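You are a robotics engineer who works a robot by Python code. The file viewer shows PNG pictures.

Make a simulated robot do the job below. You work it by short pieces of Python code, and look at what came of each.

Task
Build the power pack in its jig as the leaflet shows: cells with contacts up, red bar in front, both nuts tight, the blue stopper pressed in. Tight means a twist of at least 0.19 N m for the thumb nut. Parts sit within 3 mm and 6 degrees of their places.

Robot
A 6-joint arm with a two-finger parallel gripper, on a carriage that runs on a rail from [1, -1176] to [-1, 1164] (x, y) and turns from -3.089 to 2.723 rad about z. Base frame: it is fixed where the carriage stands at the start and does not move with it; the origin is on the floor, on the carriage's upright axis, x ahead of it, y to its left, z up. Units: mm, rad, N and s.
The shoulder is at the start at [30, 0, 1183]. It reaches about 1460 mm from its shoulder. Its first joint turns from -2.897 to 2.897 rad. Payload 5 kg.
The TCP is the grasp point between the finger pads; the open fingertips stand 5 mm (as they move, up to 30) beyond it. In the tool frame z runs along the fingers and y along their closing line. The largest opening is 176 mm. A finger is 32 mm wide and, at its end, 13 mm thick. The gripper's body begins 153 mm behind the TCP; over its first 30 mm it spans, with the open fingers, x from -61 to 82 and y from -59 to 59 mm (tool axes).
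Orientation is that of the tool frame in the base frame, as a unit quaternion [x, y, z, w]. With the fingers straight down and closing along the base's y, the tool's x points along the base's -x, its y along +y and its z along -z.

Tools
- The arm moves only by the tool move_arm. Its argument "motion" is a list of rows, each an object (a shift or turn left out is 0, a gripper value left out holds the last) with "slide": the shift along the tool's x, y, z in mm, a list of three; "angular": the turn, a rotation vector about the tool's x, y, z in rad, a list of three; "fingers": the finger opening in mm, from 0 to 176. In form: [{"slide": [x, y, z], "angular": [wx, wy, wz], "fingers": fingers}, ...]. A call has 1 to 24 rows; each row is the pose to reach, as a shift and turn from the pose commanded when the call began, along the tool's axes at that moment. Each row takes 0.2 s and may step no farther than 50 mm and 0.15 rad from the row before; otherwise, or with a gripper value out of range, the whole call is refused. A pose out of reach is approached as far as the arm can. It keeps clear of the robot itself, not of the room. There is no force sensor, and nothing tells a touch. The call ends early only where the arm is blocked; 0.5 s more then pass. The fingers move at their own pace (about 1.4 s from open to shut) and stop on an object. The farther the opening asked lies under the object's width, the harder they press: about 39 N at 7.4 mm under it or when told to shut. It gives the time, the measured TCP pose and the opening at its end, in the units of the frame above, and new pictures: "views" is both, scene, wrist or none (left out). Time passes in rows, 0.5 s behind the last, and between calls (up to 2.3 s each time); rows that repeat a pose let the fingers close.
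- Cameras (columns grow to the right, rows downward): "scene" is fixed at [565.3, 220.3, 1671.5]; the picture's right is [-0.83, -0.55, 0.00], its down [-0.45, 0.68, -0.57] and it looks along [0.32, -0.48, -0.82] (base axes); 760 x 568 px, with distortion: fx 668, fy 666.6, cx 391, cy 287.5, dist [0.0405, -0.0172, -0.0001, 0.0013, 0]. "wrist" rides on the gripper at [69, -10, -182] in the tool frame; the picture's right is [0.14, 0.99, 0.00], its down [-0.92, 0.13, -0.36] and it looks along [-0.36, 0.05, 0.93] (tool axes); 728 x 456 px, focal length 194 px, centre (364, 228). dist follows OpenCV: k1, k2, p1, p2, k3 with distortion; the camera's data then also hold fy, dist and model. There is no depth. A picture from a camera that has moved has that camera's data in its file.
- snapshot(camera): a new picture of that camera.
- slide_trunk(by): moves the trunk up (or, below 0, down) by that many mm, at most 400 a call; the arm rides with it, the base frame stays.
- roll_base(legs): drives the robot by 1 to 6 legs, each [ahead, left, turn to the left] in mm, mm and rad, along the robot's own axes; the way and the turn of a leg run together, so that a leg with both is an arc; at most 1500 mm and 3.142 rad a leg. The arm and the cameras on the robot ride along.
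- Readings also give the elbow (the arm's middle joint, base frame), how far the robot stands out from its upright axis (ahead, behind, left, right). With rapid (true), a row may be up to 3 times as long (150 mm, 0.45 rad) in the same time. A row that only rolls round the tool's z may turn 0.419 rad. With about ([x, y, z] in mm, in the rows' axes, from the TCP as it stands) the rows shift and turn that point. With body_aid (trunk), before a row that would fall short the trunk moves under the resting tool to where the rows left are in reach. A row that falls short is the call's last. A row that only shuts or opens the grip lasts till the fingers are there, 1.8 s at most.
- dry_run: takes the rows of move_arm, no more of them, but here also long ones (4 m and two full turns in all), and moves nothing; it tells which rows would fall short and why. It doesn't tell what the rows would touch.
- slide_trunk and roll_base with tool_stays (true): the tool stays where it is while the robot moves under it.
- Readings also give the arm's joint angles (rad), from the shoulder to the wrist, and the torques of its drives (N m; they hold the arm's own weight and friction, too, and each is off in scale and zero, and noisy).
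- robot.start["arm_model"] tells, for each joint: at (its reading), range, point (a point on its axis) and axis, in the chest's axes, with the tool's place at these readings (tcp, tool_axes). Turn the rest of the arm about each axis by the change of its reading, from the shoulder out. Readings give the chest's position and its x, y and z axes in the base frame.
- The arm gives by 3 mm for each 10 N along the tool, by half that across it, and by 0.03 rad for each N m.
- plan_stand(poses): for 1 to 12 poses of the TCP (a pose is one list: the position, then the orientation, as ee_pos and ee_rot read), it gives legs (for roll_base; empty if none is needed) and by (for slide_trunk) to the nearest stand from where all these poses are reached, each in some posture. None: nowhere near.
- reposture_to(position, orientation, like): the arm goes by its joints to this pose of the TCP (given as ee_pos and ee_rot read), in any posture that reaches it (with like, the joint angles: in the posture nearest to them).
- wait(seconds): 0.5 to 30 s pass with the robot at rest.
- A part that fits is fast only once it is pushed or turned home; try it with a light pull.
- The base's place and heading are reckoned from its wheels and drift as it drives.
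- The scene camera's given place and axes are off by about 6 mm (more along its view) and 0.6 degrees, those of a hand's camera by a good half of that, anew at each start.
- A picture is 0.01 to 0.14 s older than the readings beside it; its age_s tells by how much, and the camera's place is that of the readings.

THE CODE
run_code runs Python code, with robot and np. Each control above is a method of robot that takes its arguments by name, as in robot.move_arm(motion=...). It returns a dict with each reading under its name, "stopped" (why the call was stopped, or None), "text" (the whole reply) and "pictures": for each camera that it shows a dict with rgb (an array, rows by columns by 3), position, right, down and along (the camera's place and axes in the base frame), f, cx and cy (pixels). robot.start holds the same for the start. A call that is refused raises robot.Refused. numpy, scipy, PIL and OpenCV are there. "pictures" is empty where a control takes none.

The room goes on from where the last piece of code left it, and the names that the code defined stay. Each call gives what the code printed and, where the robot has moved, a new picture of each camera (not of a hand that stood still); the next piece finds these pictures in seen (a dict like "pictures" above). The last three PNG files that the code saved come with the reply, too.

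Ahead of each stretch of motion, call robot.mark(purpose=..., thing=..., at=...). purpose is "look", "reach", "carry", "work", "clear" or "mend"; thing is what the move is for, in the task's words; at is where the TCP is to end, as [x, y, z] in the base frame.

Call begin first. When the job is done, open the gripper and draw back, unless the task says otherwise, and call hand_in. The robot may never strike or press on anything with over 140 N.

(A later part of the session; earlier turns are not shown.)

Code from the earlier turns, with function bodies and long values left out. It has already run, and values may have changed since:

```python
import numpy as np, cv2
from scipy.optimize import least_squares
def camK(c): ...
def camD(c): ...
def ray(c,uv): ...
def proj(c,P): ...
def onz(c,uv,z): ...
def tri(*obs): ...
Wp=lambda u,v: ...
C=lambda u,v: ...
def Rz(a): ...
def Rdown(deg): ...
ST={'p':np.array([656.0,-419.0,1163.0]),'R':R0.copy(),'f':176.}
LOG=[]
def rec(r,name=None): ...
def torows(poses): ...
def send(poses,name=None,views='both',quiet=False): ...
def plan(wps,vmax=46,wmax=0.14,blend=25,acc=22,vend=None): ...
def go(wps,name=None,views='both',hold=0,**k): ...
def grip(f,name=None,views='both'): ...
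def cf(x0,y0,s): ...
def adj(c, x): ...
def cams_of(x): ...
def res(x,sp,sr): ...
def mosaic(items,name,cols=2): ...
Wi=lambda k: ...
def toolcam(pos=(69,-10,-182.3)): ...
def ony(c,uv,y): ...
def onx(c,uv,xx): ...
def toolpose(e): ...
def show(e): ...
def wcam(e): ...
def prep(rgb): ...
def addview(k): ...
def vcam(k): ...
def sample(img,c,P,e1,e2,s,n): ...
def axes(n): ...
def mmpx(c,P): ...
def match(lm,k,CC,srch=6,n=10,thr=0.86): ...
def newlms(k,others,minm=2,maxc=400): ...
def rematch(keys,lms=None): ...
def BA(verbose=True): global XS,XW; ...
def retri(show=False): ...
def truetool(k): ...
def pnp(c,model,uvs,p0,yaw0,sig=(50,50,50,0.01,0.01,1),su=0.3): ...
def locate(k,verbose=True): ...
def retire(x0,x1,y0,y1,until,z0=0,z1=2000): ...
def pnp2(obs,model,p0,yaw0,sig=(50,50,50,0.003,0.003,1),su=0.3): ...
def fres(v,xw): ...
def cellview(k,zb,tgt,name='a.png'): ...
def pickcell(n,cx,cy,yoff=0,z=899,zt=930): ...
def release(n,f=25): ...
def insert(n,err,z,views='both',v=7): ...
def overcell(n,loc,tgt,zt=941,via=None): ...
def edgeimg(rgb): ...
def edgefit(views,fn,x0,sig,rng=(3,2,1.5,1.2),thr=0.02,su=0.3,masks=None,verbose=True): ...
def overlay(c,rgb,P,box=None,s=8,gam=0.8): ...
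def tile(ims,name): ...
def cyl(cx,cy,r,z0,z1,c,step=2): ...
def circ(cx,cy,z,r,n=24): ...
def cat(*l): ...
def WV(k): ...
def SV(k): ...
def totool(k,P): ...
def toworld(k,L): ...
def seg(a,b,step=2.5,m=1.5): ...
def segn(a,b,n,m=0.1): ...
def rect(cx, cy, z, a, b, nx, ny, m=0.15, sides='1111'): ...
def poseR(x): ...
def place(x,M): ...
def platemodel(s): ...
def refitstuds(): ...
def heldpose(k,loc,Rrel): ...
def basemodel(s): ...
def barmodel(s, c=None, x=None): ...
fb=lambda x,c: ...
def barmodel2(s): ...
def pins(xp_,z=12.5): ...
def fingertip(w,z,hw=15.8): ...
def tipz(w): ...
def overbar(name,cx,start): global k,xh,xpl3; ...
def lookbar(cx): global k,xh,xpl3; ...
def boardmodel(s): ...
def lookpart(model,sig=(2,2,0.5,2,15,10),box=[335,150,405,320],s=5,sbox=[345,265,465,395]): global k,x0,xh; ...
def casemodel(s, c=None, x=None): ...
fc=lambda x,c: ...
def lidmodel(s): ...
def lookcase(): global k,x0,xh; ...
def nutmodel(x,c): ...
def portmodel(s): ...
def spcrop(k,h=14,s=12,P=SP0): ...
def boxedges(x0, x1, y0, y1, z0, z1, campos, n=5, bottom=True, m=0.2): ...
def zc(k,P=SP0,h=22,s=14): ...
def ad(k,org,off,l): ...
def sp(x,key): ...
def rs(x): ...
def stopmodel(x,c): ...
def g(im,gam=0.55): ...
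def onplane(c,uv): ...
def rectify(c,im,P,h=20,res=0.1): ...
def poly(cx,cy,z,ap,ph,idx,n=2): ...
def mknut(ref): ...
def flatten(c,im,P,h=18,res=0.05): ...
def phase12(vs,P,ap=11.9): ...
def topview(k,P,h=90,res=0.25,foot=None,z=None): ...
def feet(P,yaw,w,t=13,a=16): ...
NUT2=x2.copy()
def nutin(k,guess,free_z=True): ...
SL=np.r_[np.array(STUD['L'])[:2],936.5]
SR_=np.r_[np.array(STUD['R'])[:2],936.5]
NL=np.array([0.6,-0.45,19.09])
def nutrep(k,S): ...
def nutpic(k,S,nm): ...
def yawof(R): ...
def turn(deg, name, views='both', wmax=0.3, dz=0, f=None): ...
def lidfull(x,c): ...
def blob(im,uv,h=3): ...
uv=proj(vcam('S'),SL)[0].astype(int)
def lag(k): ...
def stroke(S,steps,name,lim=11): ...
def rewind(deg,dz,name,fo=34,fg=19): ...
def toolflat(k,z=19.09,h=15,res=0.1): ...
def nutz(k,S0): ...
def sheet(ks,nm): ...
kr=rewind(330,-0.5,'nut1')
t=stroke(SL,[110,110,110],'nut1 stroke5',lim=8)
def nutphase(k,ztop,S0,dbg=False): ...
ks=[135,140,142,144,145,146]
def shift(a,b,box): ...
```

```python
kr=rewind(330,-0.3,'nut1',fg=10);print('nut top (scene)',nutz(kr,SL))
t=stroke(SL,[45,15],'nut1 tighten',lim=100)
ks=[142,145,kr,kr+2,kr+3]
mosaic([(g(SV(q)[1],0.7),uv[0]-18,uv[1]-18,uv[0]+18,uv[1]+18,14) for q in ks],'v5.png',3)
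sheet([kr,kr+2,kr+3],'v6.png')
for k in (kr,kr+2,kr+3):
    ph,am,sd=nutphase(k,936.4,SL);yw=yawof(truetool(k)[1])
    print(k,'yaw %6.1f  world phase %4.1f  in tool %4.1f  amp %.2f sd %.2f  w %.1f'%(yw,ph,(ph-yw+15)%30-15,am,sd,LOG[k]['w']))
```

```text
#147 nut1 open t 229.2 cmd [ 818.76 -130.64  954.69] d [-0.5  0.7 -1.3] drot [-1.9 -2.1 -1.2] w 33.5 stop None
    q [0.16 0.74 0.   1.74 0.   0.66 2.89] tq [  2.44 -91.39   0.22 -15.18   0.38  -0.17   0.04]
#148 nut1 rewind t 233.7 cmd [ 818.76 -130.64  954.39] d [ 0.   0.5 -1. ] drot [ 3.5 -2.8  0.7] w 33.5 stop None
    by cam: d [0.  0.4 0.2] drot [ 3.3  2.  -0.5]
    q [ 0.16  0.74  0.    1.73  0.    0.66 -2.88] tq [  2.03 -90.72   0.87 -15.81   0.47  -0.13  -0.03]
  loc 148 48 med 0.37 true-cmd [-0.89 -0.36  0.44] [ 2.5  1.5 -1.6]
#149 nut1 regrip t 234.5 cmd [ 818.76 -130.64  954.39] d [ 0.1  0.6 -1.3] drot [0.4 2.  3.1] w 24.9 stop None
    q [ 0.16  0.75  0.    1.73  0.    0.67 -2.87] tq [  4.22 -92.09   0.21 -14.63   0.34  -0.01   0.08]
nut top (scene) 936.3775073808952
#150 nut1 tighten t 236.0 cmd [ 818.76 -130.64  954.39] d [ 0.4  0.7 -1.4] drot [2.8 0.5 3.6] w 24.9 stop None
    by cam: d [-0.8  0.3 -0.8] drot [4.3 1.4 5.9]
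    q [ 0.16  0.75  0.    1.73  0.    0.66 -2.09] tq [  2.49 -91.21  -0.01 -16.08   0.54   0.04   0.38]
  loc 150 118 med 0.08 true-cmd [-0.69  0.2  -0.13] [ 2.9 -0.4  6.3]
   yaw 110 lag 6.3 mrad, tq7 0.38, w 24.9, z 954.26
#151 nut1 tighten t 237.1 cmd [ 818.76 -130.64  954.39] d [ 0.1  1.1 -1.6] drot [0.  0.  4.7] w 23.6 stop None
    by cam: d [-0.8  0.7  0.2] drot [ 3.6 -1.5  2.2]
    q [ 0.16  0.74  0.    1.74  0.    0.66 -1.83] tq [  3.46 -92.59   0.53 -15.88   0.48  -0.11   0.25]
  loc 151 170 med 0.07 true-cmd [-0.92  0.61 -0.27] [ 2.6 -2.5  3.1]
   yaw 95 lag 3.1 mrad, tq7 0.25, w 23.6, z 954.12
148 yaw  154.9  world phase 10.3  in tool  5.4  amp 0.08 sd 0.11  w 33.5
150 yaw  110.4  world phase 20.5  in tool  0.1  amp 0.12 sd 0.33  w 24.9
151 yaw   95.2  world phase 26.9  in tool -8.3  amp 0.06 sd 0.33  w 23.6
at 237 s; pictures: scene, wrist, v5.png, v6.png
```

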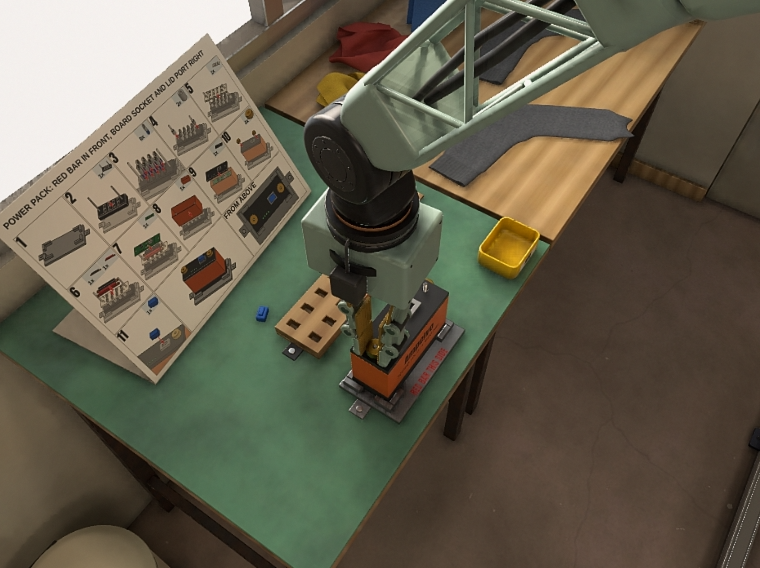

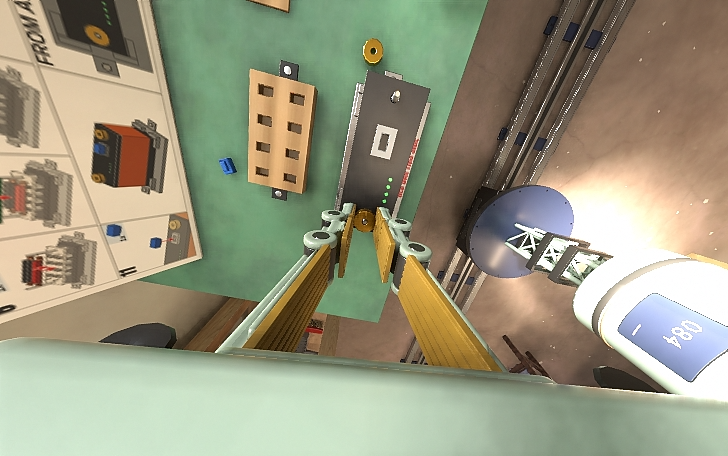

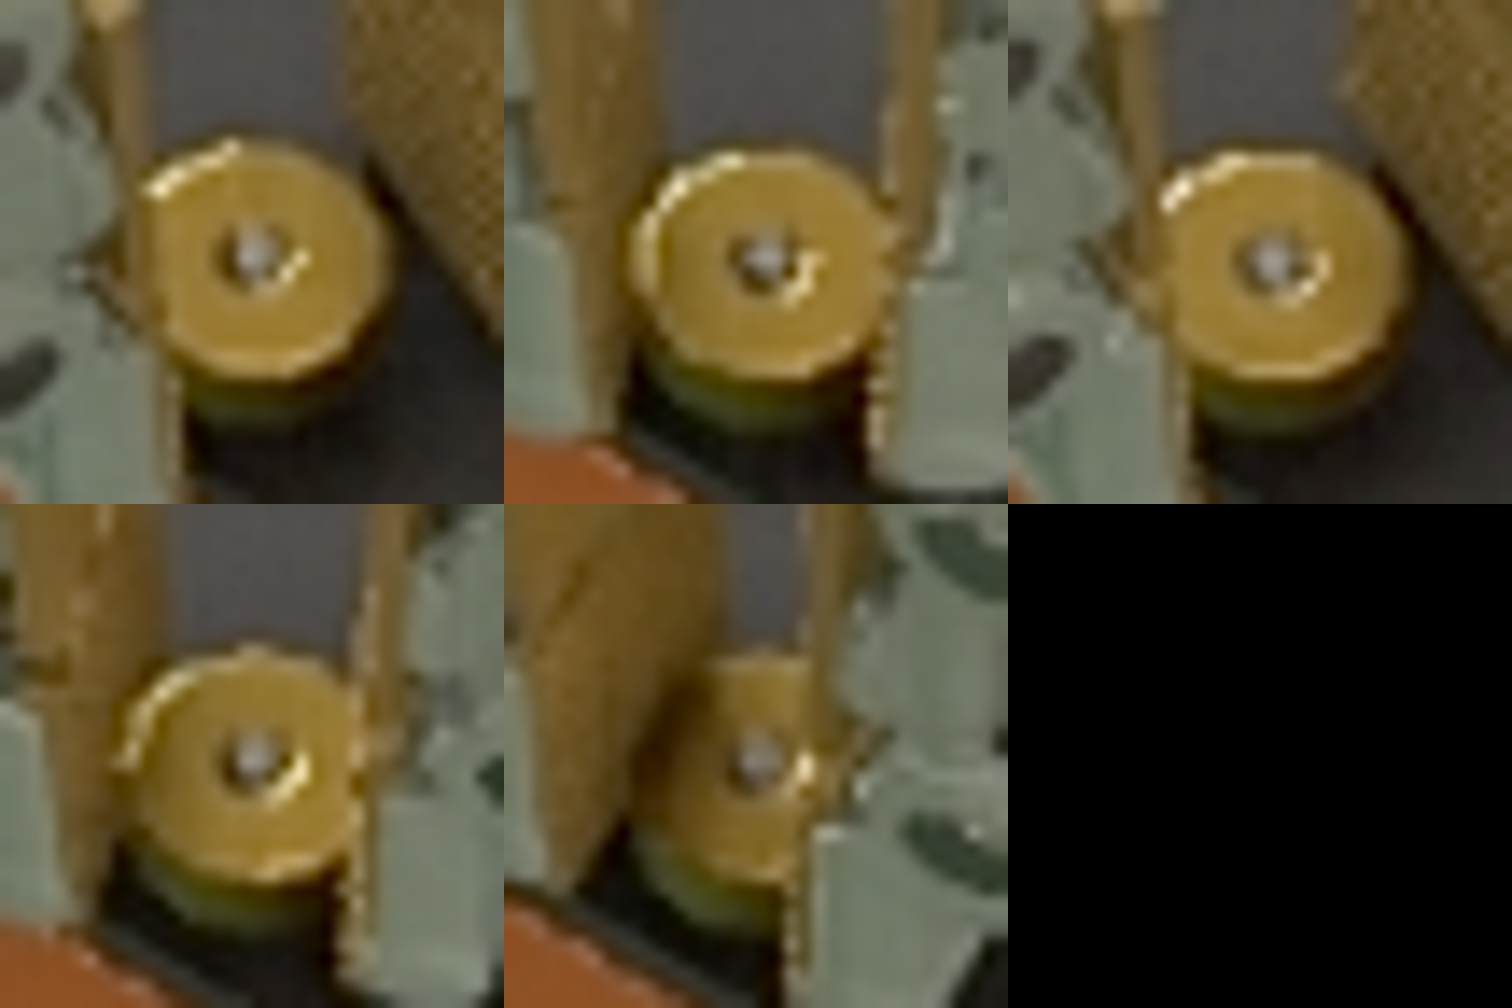

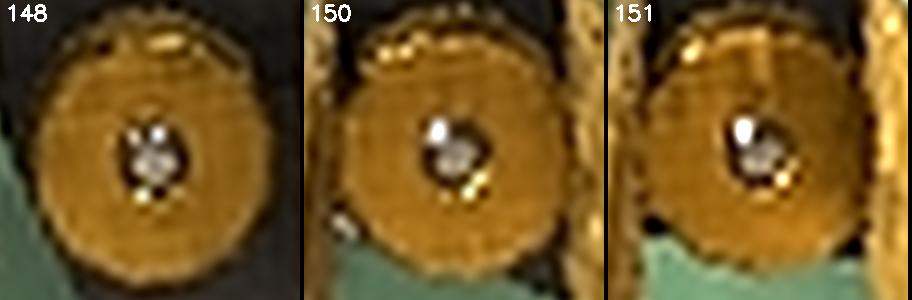

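```python
t=stroke(SL,[75,15],'nut1 tighten',lim=100)
n_=len(LOG)
sheet([117,124,138,n_-2,n_-1],'v7.png')
for k in (n_-2,n_-1):
    ph,am,sd=nutphase(k,935.9,SL);yw=yawof(truetool(k)[1])
    print(k,'yaw %6.1f  world phase %4.1f  in tool %4.1f  amp %.2f sd %.2f  w %.1f'%(yw,ph,(ph-yw+15)%30-15,am,sd,LOG[k]['w']))
tile([flatten(*WV(k),np.r_[SL[:2],935.9],18,0.07) for k in (n_-2,n_-1)],'v8.png')
```

```text
#152 nut1 tighten t 238.6 cmd [ 818.76 -130.64  954.39] d [ 0.4  1.  -1.1] drot [0.  0.  8.9] w 23.6 stop None
    by cam: d [0.9 0.5 0. ] drot [-0.9 -2.   9.1]
    q [ 0.16  0.74  0.    1.73 -0.    0.66 -0.52] tq [  3.21 -91.75   0.74 -15.35   0.76  -0.02   0.11]
  loc 152 99 med 0.10 true-cmd [0.55 0.47 0.18] [-1.  -2.5  9.2]
   yaw 20 lag 9.2 mrad, tq7 0.11, w 23.6, z 954.57
#153 nut1 tighten t 239.5 cmd [ 818.76 -130.64  954.39] d [ 0.5  0.9 -1. ] drot [-2.1  1.9 12.8] w 24.7 stop None
    by cam: d [1.1 2.1 0.2] drot [ 1.3 -0.6 11.4]
    q [ 0.16  0.75  0.    1.73 -0.    0.67 -0.26] tq [  4.49 -92.4    1.64 -15.65   0.74  -0.1    0.02]
  loc 153 78 med 0.13 true-cmd [0.78 0.37 0.31] [-1.7 -1.5 10.6]
   yaw 5 lag 10.6 mrad, tq7 0.02, w 24.7, z 954.70
152 yaw   20.5  world phase 19.5  in tool -1.0  amp 0.12 sd 0.28  w 23.6
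153 yaw    5.6  world phase 20.8  in tool -14.8  amp 0.13 sd 0.18  w 24.7
at 240 s; pictures: scene, wrist, v7.png, v8.png
```

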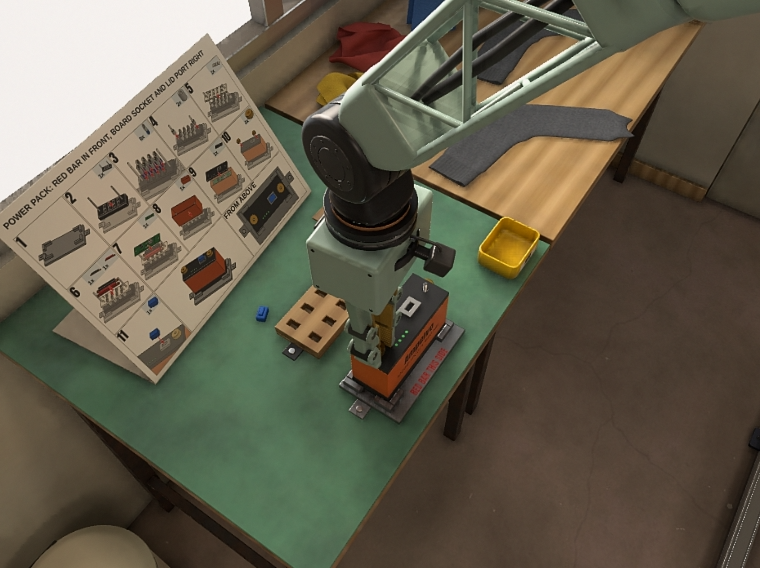

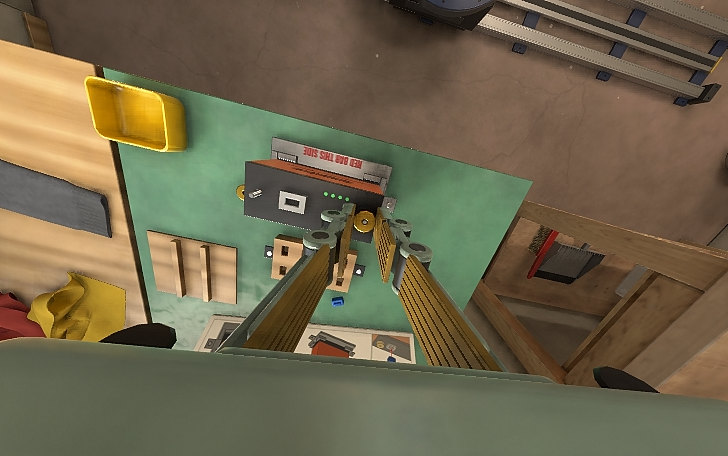

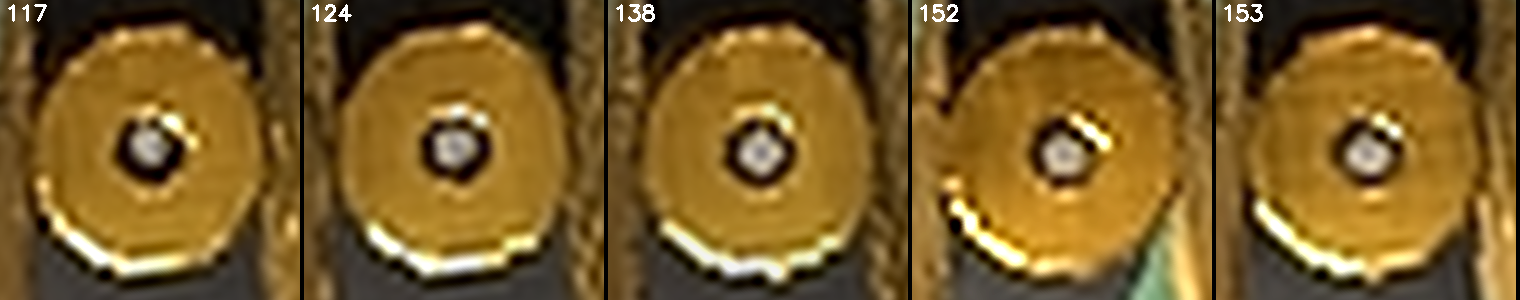

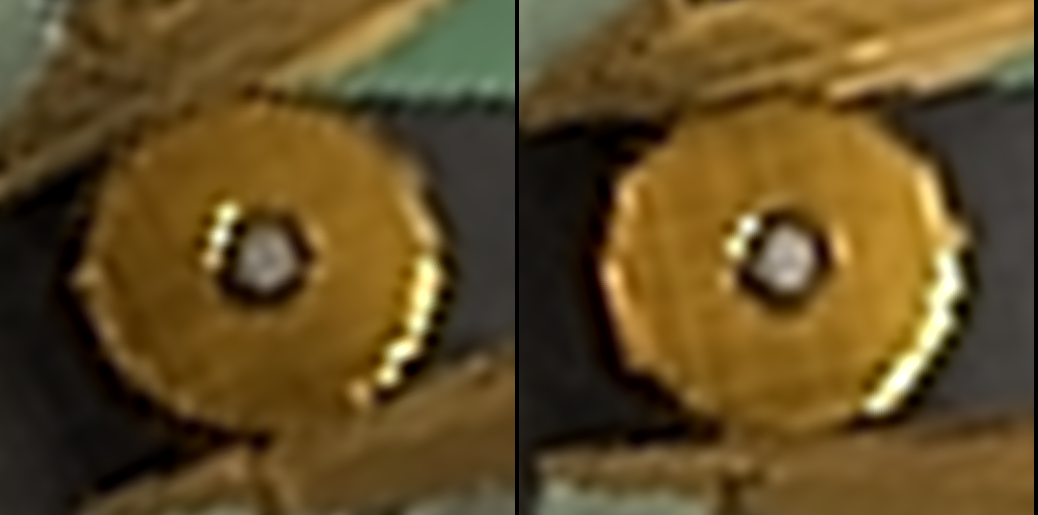

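```python
robot.mark(purpose='clear',thing='thumb nut',at=[818.8,-130.6,988])
grip(35,'nut1 release','none');assert LOG[-1]['w']>32
robot.mark(purpose='reach',thing='thumb nut',at=[850.2,-314.3,857])
Rn=Rdown(126.7);tc=NUT2[:2]-(Rn@np.array([0.55,-0.45,0]))[:2]+[0.7,0]
go([dict(p=ST['p']+[0,0,38],R=Rdown(12),b=18),dict(p=[tc[0],tc[1],992],R=Rn,b=28),dict(p=[tc[0],tc[1],874])],'nut2 hover')
k=len(LOG)-1;locate(k)
r0=NUT2.copy();x2=edgefit([WV(k)],mknut(r0),r0,[2,2,.05,.2,.2,.05,1],rng=(2,1.2,1))
x2b=edgefit([WV(k),WV(110),WV(112),WV(151),WV(113)],mknut(r0),r0,[2,2,2,.2,.2,2,3],rng=(2,1.2,1))
print('phase',phase12([WV(k),WV(112),WV(151)],x2b[:3]),'in tool',totool(k,x2[:3]))
P=np.r_[x2[:2],829];tile([overlay(vcam(k),Wi(k),mknut(r0)(x2,vcam(k))[0],s=10),topview(112,P,60,0.2,foot=feet(P,126.7,35))],'w1.png')
```

```text
#154 nut1 release t 240.3 cmd [ 818.76 -130.64  954.39] d [ 0.5  0.9 -1. ] drot [-2.1  1.9  0.8] w 34.8 stop None
    q [ 0.16  0.75  0.    1.73 -0.    0.67 -0.25] tq [  2.93 -91.73  -0.04 -15.68   0.56   0.03   0.  ]
#155 nut2 hover t 244.8 cmd [ 850.23 -314.09  874.  ] d [-0.9  0.8  0.9] drot [1.8 3.6 1.2] w 34.8 stop None
    by cam: d [-2.1 -0.3  1.6] drot [ 3.2  4.7 -0.9]
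    q [ 0.36  0.92  0.    1.53  0.    0.69 -2.58] tq [   2.15 -101.86    0.35  -14.12    0.36    0.      0.15]
  loc 155 102 med 0.16 true-cmd [-1.33  0.61  2.28] [1.3 4.7 0.7]
  fit [ 850.446 -314.085  836.      11.843    3.281  826.6      6.732] sd [0.257 0.231 0.05  0.169 0.152 0.05  0.993] n [22] med 0.41
  fit [ 850.194 -314.068  835.545   11.75     3.23   826.045    6.563] sd [0.1   0.093 0.331 0.115 0.086 0.751 2.2  ] n [22, 22, 22, 20, 32] med 0.4
   amp 0.04 flats at 18.1
   amp 0.15 flats at 5.3
   amp 0.17 flats at 8.4
phase 7.420806272415487 in tool [ 1.57 -0.99 40.27]
at 245 s; pictures: scene, wrist, w1.png
```

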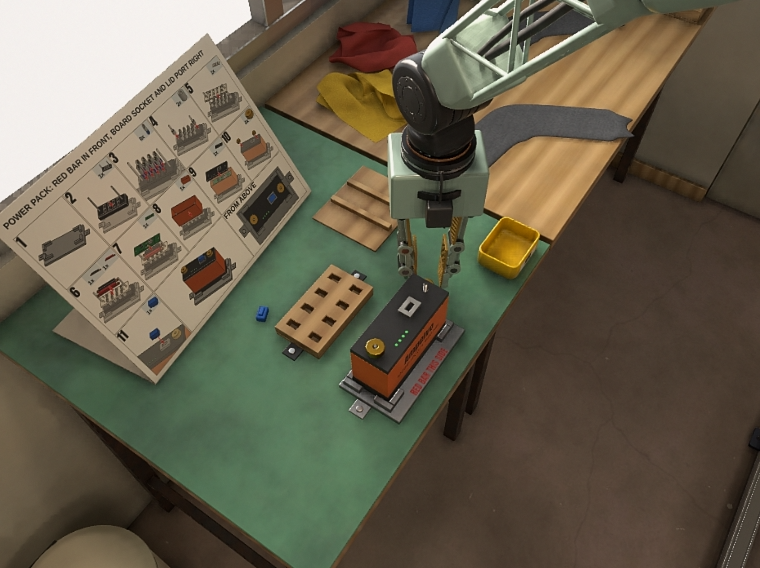

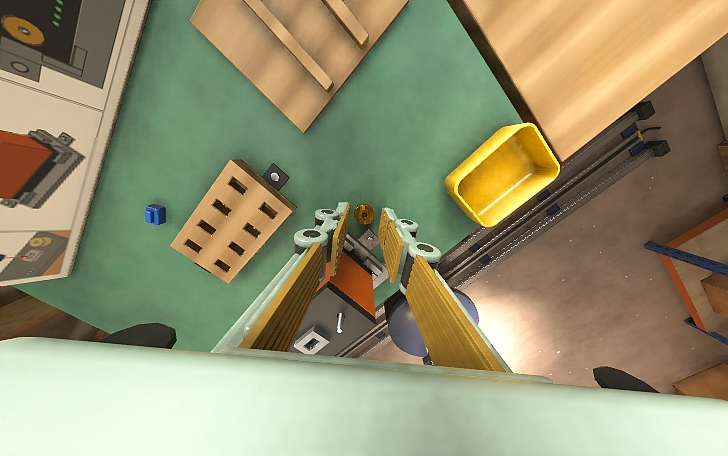

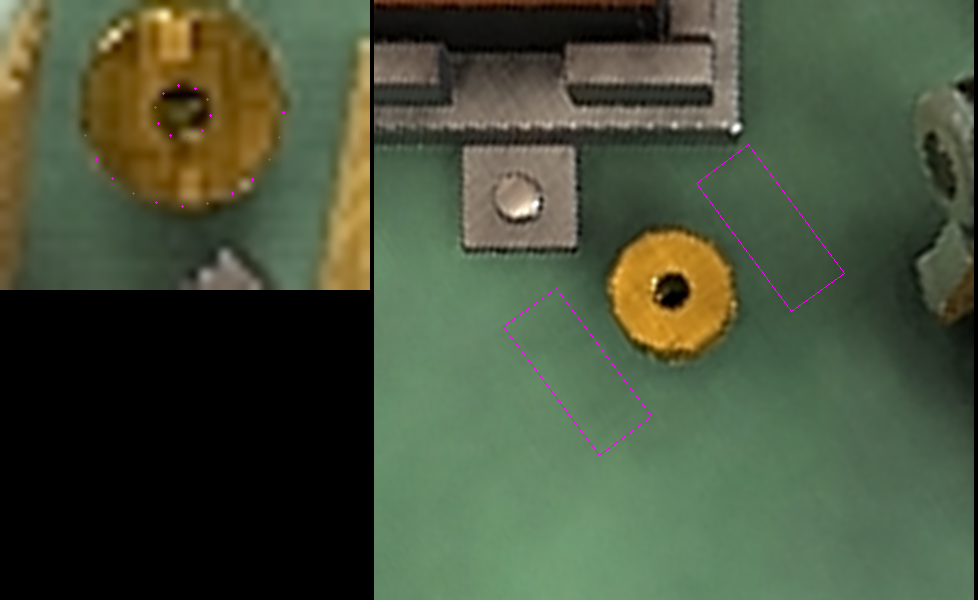

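```python
d=ST['R']@np.array([0.75,-0.4,0])
go(dict(p=ST['p']+d+[0,0,-18.5],v=12),'nut2 down','none')
e=grip(12,'nut2 grip');k=len(LOG)-1;locate(k)
assert 21<e['w']<26
gz=totool(k,[*x2b[:2],835.9]);print(gz)
NL,im=nutin(k,gz);print(NL);tile([im],'w2.png')
# where the right stud stands now
c=[WV(q) for q in (151,153,152,150,148)]
def studm(x,c): return cyl(x[0],x[1],2.9,924,935,c,1.5)
xr=edgefit(c+[SV(155),SV(k)],studm,SR_[:2],[2,2],rng=(2,1.2,1))
tile([overlay(cc,r,studm(xr,cc)[0],s=12) for cc,r in c+[SV(155),SV(k)]],'w3.png')
```

```text
#156 nut2 down t 245.6 cmd [ 851.   -314.45  855.5 ] d [-1.8  0.3  0.3] drot [ 0.9  1.8 -0.6] w 34.8 stop None
    q [ 0.37  0.94  0.    1.53  0.    0.67 -2.58] tq [   3.34 -103.28    0.83  -16.19    0.36   -0.1    -0.01]
#157 nut2 grip t 246.3 cmd [ 851.   -314.45  855.5 ] d [-1.8  0.3 -0.1] drot [ 0.9  1.8 -0.6] w 24.7 stop None
    by cam: d [-2.7  0.2  0.3] drot [ 5.2  5.6 -0.5]
    q [ 0.37  0.94  0.    1.53  0.    0.67 -2.58] tq [   3.03 -104.4     0.5   -15.49    0.47   -0.19   -0.04]
  loc 157 73 med 0.20 true-cmd [-2.08  0.16  0.66] [5.8 4.1 0.1]
[ 0.72 -1.15 20.25]
  fit [ 849.624 -314.474  835.9     11.955    3.295] sd [0.211 0.193 0.02  0.21  0.127] n [25] med 0.35
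[ 0.7  -0.45 20.25]
  fit [ 818.083 -250.313] sd [0.066 0.115] n [15, 16, 16, 16, 16, 16, 16] med 0.24
at 246 s; pictures: scene, wrist, w2.png
```

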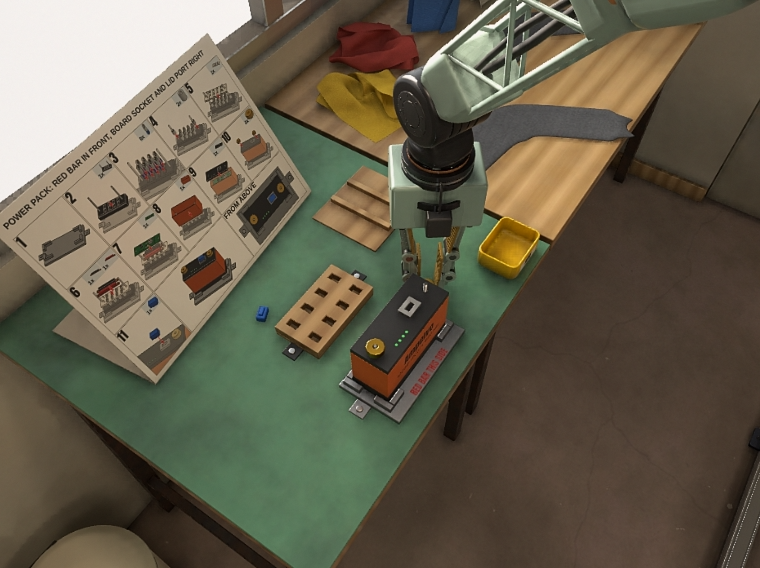

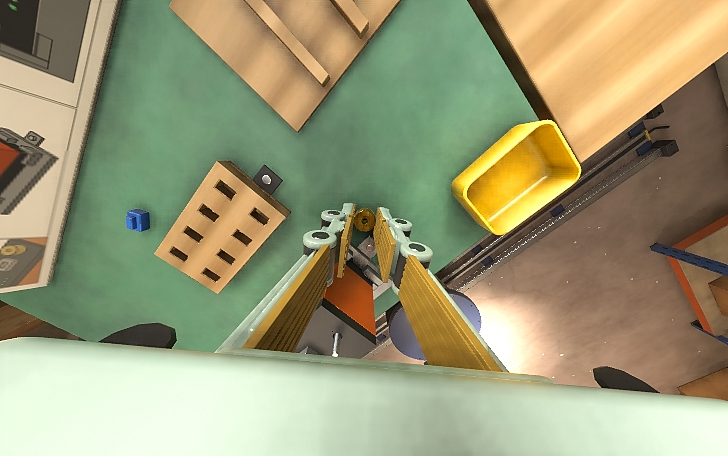

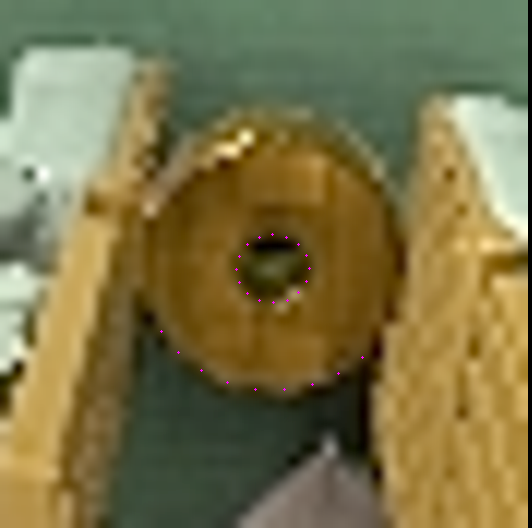

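```python
SR_=np.array([818.1,-250.3,936.5]);NL=np.array([0.65,-0.45,20.25])
robot.mark(purpose='carry',thing='thumb nut',at=[818.1,-250.3,959])
R1=Rdown(150);tp=SR_+[0,0,5.5]-R1@(NL+[0,0,14])+[0.8,0.1,-0.6];print(tp)
go([dict(p=ST['p']+[0,0,142],b=30),dict(p=[tp[0],tp[1],997],R=R1,b=14),dict(p=tp,v=14)],'nut2 over R')
k=len(LOG)-1;im=nutrep(k,SR_)
uvR=proj(vcam('S'),SR_)[0].astype(int)
tile([overlay(cc,r,studm(xr,cc)[0],s=12) for cc,r in c+[SV(155),SV(157)]],'x3.png');nutpic(k,SR_,'x4.png')
```

```text
[ 818.11 -250.26  975.65]
#158 nut2 over R t 248.6 cmd [ 818.11 -250.26  975.65] d [-0.3  0.7  0.8] drot [ 1.4 -2.4 -0.3] w 24.7 stop None
    by cam: d [-1.8 -0.1  1.3] drot [1.8 1.9 0.3]
    q [ 0.31  0.75  0.    1.65  0.    0.74 -2.93] tq [  2.54 -90.36   0.22 -16.59   0.45  -0.07  -0.14]
  loc 158 83 med 0.24 true-cmd [-2.06 -0.78  0.74] [ 1.6  0.9 -0.7]
  fit [ 817.228 -251.056  956.137   12.047    3.334] sd [0.195 0.19  0.02  0.214 0.12 ] n [25] med 0.26
   in tool [ 1.05 -0.56 20.25] bottom-stud top [-1.29 -0.63  5.64] top z 956.14
at 249 s; pictures: scene, wrist, x4.png
```

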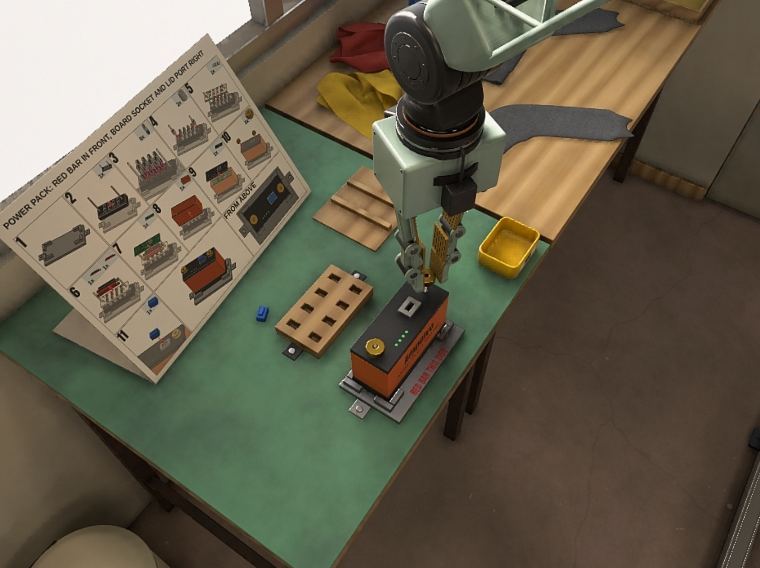

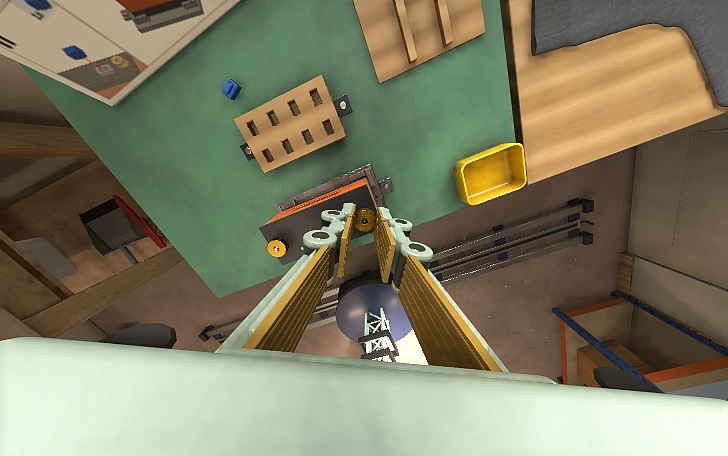

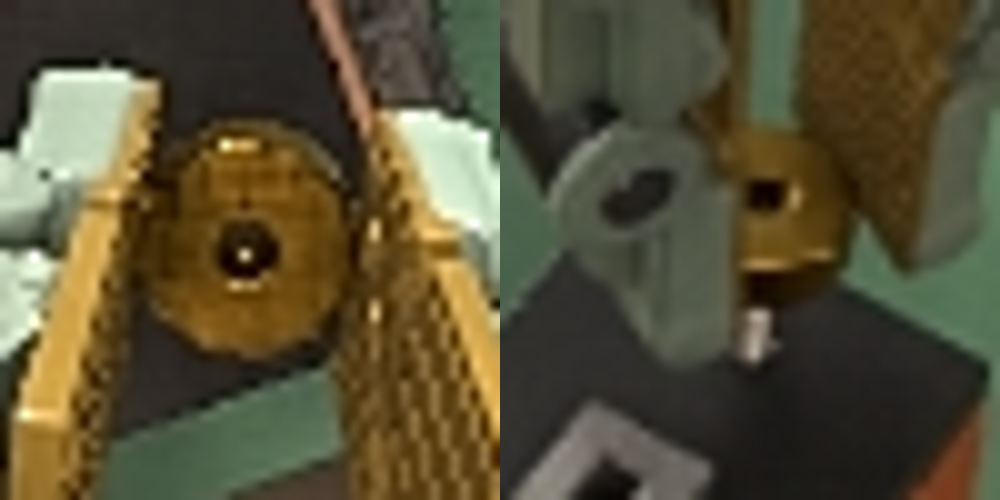

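```python
p0=ST['p']+[0.9,0.55,0]
go([dict(p=p0+[0,0,-3],v=5,b=1),dict(p=p0+[0,0,-10.5],v=4)],'nut2 enter')
k=len(LOG)-1;im=nutrep(k,SR_)
ez=truetool(k)[0][2]-ST['p'][2];assert ez<1.9
off=(toworld(k,NL+[0,0,14])-SR_)[:2];zt=toworld(k,NL)[2]
go(dict(p=ST['p']+np.r_[-0.5*off,(940.1-2.6)-zt],v=3),'nut2 on thread')
k=len(LOG)-1;im=nutrep(k,SR_);nutpic(k,SR_,'x5.png')
rows=[dict(angular=[0,0,np.radians(a)],fingers=12) for a in (110,220,335)]
print(robot.dry_run(motion=rows)['text'])
```

```text
#159 nut2 enter t 249.4 cmd [ 819.01 -249.71  965.15] d [0.1 0.5 0.1] drot [ 1.4 -2.4 -0.3] w 24.7 stop None
    by cam: d [-1.5 -1.3  0.9] drot [ 1.7  0.1 -1.4]
    q [ 0.31  0.76  0.    1.66  0.    0.72 -2.93] tq [  3.97 -96.08   1.09 -16.57   0.51  -0.02   0.03]
  loc 159 76 med 0.28 true-cmd [-1.36 -1.33  0.42] [ 1.2 -0.8 -1.1]
  fit [ 818.765 -251.012  945.322   12.051    3.311] sd [0.192 0.185 0.02  0.205 0.12 ] n [25] med 0.17
   in tool [ 0.94 -0.56 20.25] bottom-stud top [ 0.37 -0.64 -5.18] top z 945.32
#160 nut2 on thread t 250.2 cmd [ 818.83 -249.39  957.33] d [-0.4 -0.2  3. ] drot [-1.  -3.9 -0.3] w 24.7 stop None
    by cam: d [-1.6 -1.2  2.9] drot [-0.1  0.5 -1.3]
    q [ 0.31  0.77  0.    1.66  0.    0.71 -2.92] tq [  2.96 -85.67   0.14 -13.79   0.88  -0.35  -0.09]
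  loc 160 76 med 0.28 true-cmd [-1.64 -1.11  3.37] [-0.1 -0.8 -1.3]
  fit [ 818.294 -250.487  940.448   12.06     3.278] sd [0.191 0.182 0.02  0.209 0.118] n [25] med 0.2
   in tool [ 0.93 -0.56 20.25] bottom-stud top [ -0.1   -0.14 -10.05] top z 940.45
every row is in reach
at 250 s; pictures: scene, wrist, x5.png
```

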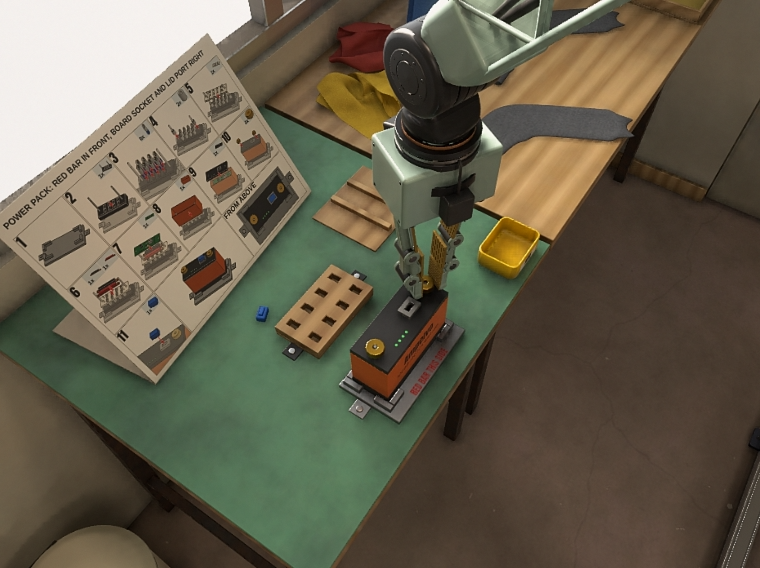

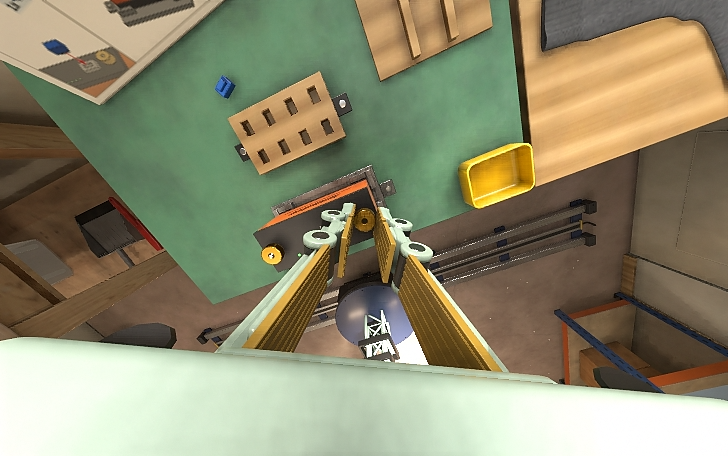

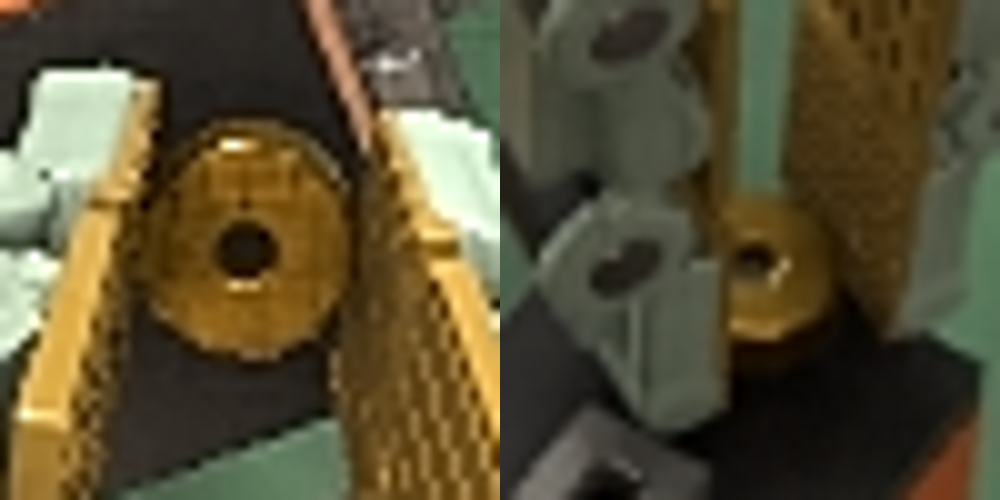

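```python
robot.mark(purpose='work',thing='thumb nut',at=[818.8,-249.4,958])
turn(335,'nut2 stroke1',wmax=0.38);k=len(LOG)-1;locate(k);print('z',truetool(k)[0][2],'lag',lag(k))
p=ST['p']+[0,0,1.5];send([(p,ST['R'],12),(p,ST['R'],34)],'nut2 open','none');assert LOG[-1]['w']>31
turn(-335,'nut2 rewind',wmax=0.41);k=len(LOG)-1;locate(k)
print('true z',truetool(k)[0][2],'nut top',nutz(160,SR_),nutz(k,SR_),'left nut',nutz(k,SL))
mosaic([(g(SV(q)[1],0.7),uvR[0]-30,uvR[1]-18,uvR[0]+22,uvR[1]+34,12) for q in (160,k-2,k)],'x6.png',3)
```

```text
#161 nut2 stroke1 t 254.7 cmd [ 818.83 -249.39  957.33] d [-0.3 -0.7  1.1] drot [-4.   0.2  1.2] w 23.8 stop None
    by cam: d [-1.4 -1.6  1.5] drot [-3.6  2.1 -2.5]
    q [ 0.3   0.77  0.    1.66 -0.01  0.71  2.93] tq [  2.46 -91.48   0.63 -14.05   0.73   0.08   0.21]
  loc 161 55 med 0.32 true-cmd [-1.53 -1.23  1.6 ] [-3.1  1.3 -0.8]
z 958.9262292551402 lag -0.7623567542880644
#162 nut2 open t 255.6 cmd [ 818.83 -249.39  958.83] d [-0.8  0.5  1.1] drot [-4.   0.2  1.2] w 34.2 stop None
    q [ 0.3   0.77  0.    1.66 -0.01  0.72  2.93] tq [  2.75 -93.62   0.38 -16.84   0.36  -0.18  -0.05]
#163 nut2 rewind t 260.1 cmd [ 818.83 -249.39  958.83] d [-0.2  1.4 -0.4] drot [0.  0.  1.6] w 34.2 stop None
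    by cam: d [-1.6 -0.7  0.7] drot [0.1 2.2 2.1]
    q [ 0.3   0.77  0.    1.66  0.    0.71 -2.93] tq [  3.23 -94.17   0.09 -17.14   0.38  -0.05  -0.09]
  loc 163 73 med 0.29 true-cmd [-0.92 -0.29  0.06] [0.5 0.5 3. ]
true z 958.8919243176761 nut top 940.0951724787203 939.5930616798851 left nut 936.5006346001669
at 260 s; pictures: scene, wrist, x6.png
```

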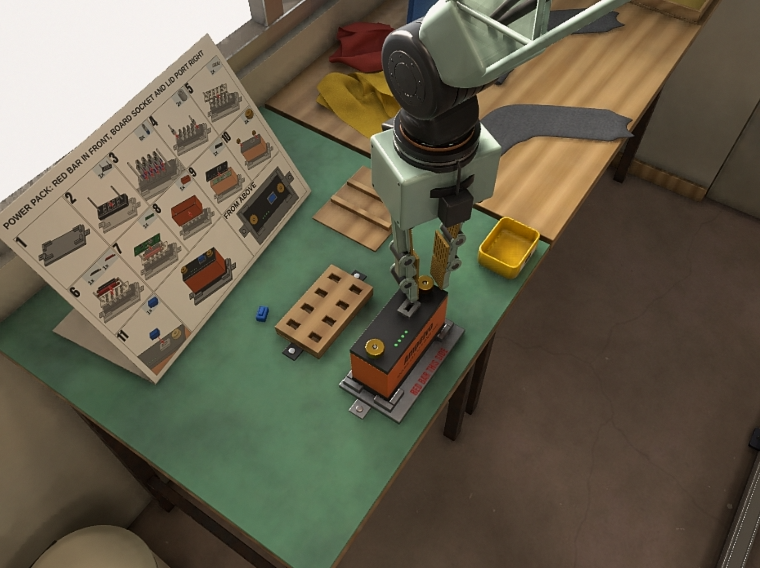

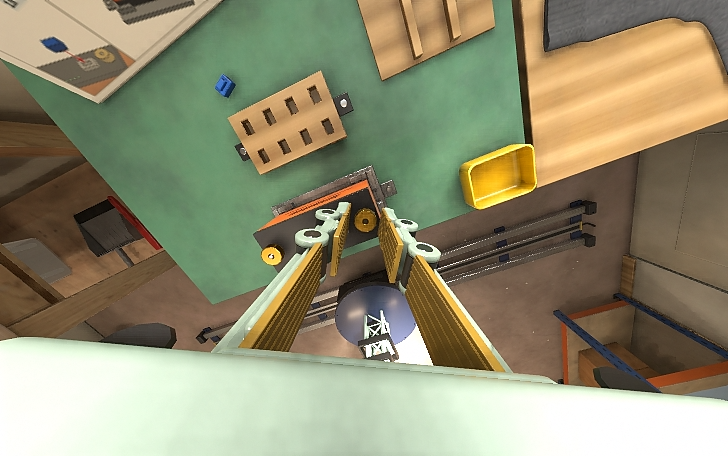

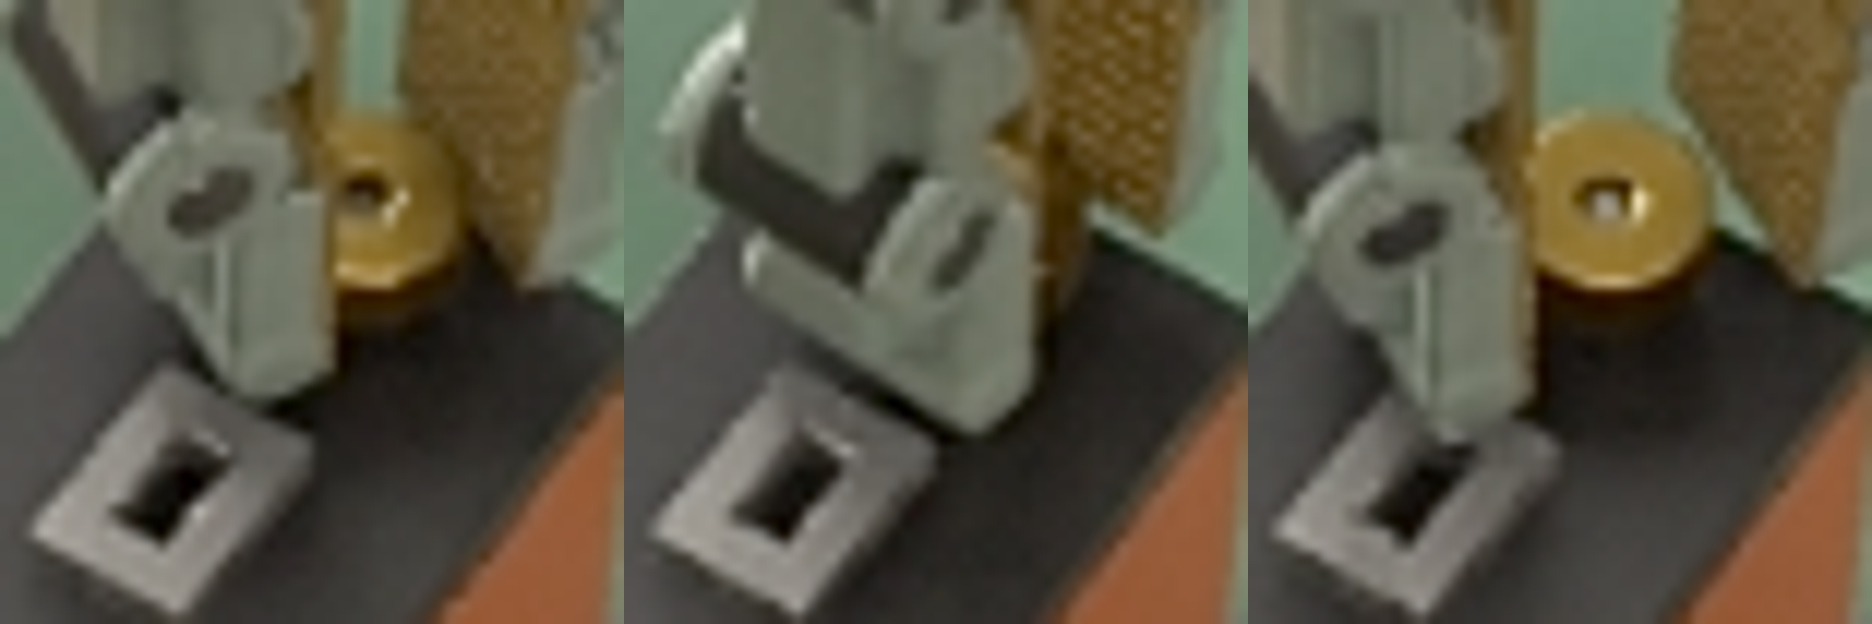

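```python
for i in (2,3,4):
    e=grip(17,'nut2 regrip','none');assert 22<e['w']<27
    turn(335,'nut2 stroke%d'%i,wmax=0.38);k=len(LOG)-1;locate(k);print('   z',truetool(k)[0][2].round(2),'lag',lag(k).round(1))
    assert lag(k)<8
    e=grip(34,'nut2 open','none');assert e['w']>31
    turn(-335,'nut2 rewind',wmax=0.41);k=len(LOG)-1;locate(k)
    print('   true z',truetool(k)[0][2].round(2),'nut top',nutz(k,SR_).round(2),'left nut',nutz(k,SL).round(2))
mosaic([(g(SV(q)[1],0.7),uvR[0]-30,uvR[1]-18,uvR[0]+22,uvR[1]+34,9) for q in (163,k-8,k-4,k)],'x7.png',4)
```

```text
#164 nut2 regrip t 261.3 cmd [ 818.83 -249.39  958.83] d [-0.6  0.9 -0.3] drot [0.  0.  1.6] w 25.0 stop None
    q [ 0.3   0.77  0.    1.66  0.    0.71 -2.92] tq [  2.07 -94.34   0.89 -15.09   0.79   0.04   0.15]
#165 nut2 stroke2 t 266.4 cmd [ 818.83 -249.39  958.83] d [-0.4  0.9 -0.6] drot [ 0.2  4.  -0.8] w 25.0 stop None
    by cam: d [-1.8 -1.3 -0.4] drot [-4.4  6.8 -2.3]
    q [ 0.3   0.77  0.    1.66 -0.    0.72  2.93] tq [   2.69 -101.63    0.02  -17.46    0.46    0.12   -0.13]
  loc 165 53 med 0.40 true-cmd [-1.14 -0.87 -0.51] [-2.8  3.9 -1.4]
   z 958.32 lag -1.4
#166 nut2 open t 267.9 cmd [ 818.83 -249.39  958.83] d [-0.2  1.1 -0.4] drot [-1.8  4.1 -0.8] w 33.5 stop None
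    q [ 0.3   0.77  0.    1.66 -0.01  0.72  2.93] tq [  3.4  -95.67   2.22 -16.76   0.36   0.04  -0.09]
#167 nut2 rewind t 272.4 cmd [ 818.83 -249.39  958.83] d [0.1 1.8 0.2] drot [-3.3  3.   6. ] w 33.5 stop None
    by cam: d [-0.3 -0.5 -0.5] drot [-0.9  6.   6.8]
    q [ 0.3   0.77  0.    1.66 -0.    0.72 -2.92] tq [  1.27 -96.93  -0.08 -15.51   0.46   0.01  -0.1 ]
  loc 167 72 med 0.32 true-cmd [-0.76 -0.28 -0.04] [-0.8  4.6  6.7]
   true z 958.79 nut top 938.96 left nut 936.45
#168 nut2 regrip t 273.5 cmd [ 818.83 -249.39  958.83] d [-0.2  1.4  0.1] drot [-2.8  4.9 -2.2] w 24.8 stop None
    q [ 0.3   0.77  0.    1.66 -0.01  0.72 -2.92] tq [  2.69 -97.35   0.44 -16.37   0.75   0.07  -0.17]
#169 nut2 stroke3 t 278.1 cmd [ 818.83 -249.39  958.83] d [-1.2 -0.3 -3.1] drot [-2.   0.1  3.2] w 24.8 stop None
    by cam: d [-3.1 -1.6 -1. ] drot [-4.2  0.4 -2.2]
    q [ 0.3   0.77  0.    1.66 -0.01  0.71  2.93] tq [  2.37 -97.7    0.47 -16.41   0.66   0.26  -0.3 ]
  loc 169 54 med 0.41 true-cmd [-2.03 -0.89 -1.17] [-3.6 -2.3 -1.6]
   z 957.66 lag -1.6
#170 nut2 open t 278.8 cmd [ 818.83 -249.39  958.83] d [-0.2  0.1 -0. ] drot [-2.1 -1.9  3.2] w 33.4 stop None
    q [ 0.3   0.77  0.    1.66 -0.01  0.71  2.93] tq [  2.64 -94.19  -0.25 -16.16   0.62  -0.07  -0.07]
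#171 nut2 rewind t 283.3 cmd [ 818.83 -249.39  958.83] d [-0.5 -0.4 -0.4] drot [-2.3  6.8  7.9] w 33.4 stop None
    by cam: d [-1.8 -0.7  0.7] drot [-0.4  6.3  6.2]
    q [ 0.3   0.77  0.    1.66 -0.    0.72 -2.93] tq [  5.12 -94.09  -0.27 -15.96   0.49   0.02  -0.17]
  loc 171 72 med 0.31 true-cmd [-1.7  -0.89  0.24] [-0.7  5.   5.6]
   true z 959.07 nut top 938.05 left nut 936.42
#172 nut2 regrip t 284.0 cmd [ 818.83 -249.39  958.83] d [-0.6  0.4 -1.2] drot [-1.4  2.4 -2.2] w 24.1 stop None
    q [ 0.3   0.77  0.    1.66 -0.    0.72 -2.92] tq [  2.33 -94.86  -0.1  -15.76   0.36  -0.02  -0.13]
#173 nut2 stroke4 t 289.1 cmd [ 818.83 -249.39  958.83] d [-0.2  0.5 -1.7] drot [-3.9  2.2  1.2] w 24.1 stop None
    by cam: d [-2.5 -0.8 -0.9] drot [-2.2  5.2  0.6]
    q [ 0.3   0.77  0.    1.66 -0.01  0.71  2.93] tq [  3.41 -99.74   1.21 -18.55   0.27  -0.12  -0.15]
  loc 173 54 med 0.36 true-cmd [-1.47 -1.13 -0.78] [-2.9  2.  -0.4]
   z 958.05 lag -0.4
#174 nut2 open t 290.4 cmd [ 818.83 -249.39  958.83] d [-1.2  0.5 -1.3] drot [-3.9  2.2  1.2] w 34.0 stop None
    q [ 0.3   0.77  0.    1.66 -0.01  0.72  2.93] tq [  4.9  -94.06  -0.11 -16.09   0.47  -0.14  -0.1 ]
#175 nut2 rewind t 295.0 cmd [ 818.83 -249.39  958.83] d [-1.1  1.  -1.3] drot [-0.9  4.4  1.6] w 34.0 stop None
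    by cam: d [-1.4 -1.3  0.2] drot [-3.1  4.8  2.2]
    q [ 0.3   0.77  0.    1.66 -0.01  0.72 -2.92] tq [  2.48 -95.26   0.27 -16.06   0.54  -0.07  -0.08]
  loc 175 75 med 0.28 true-cmd [-1.17 -0.34  0.01] [-1.8  3.8  1.5]
   true z 958.84 nut top 936.91 left nut 936.34
at 295 s; pictures: scene, wrist, x7.png
```

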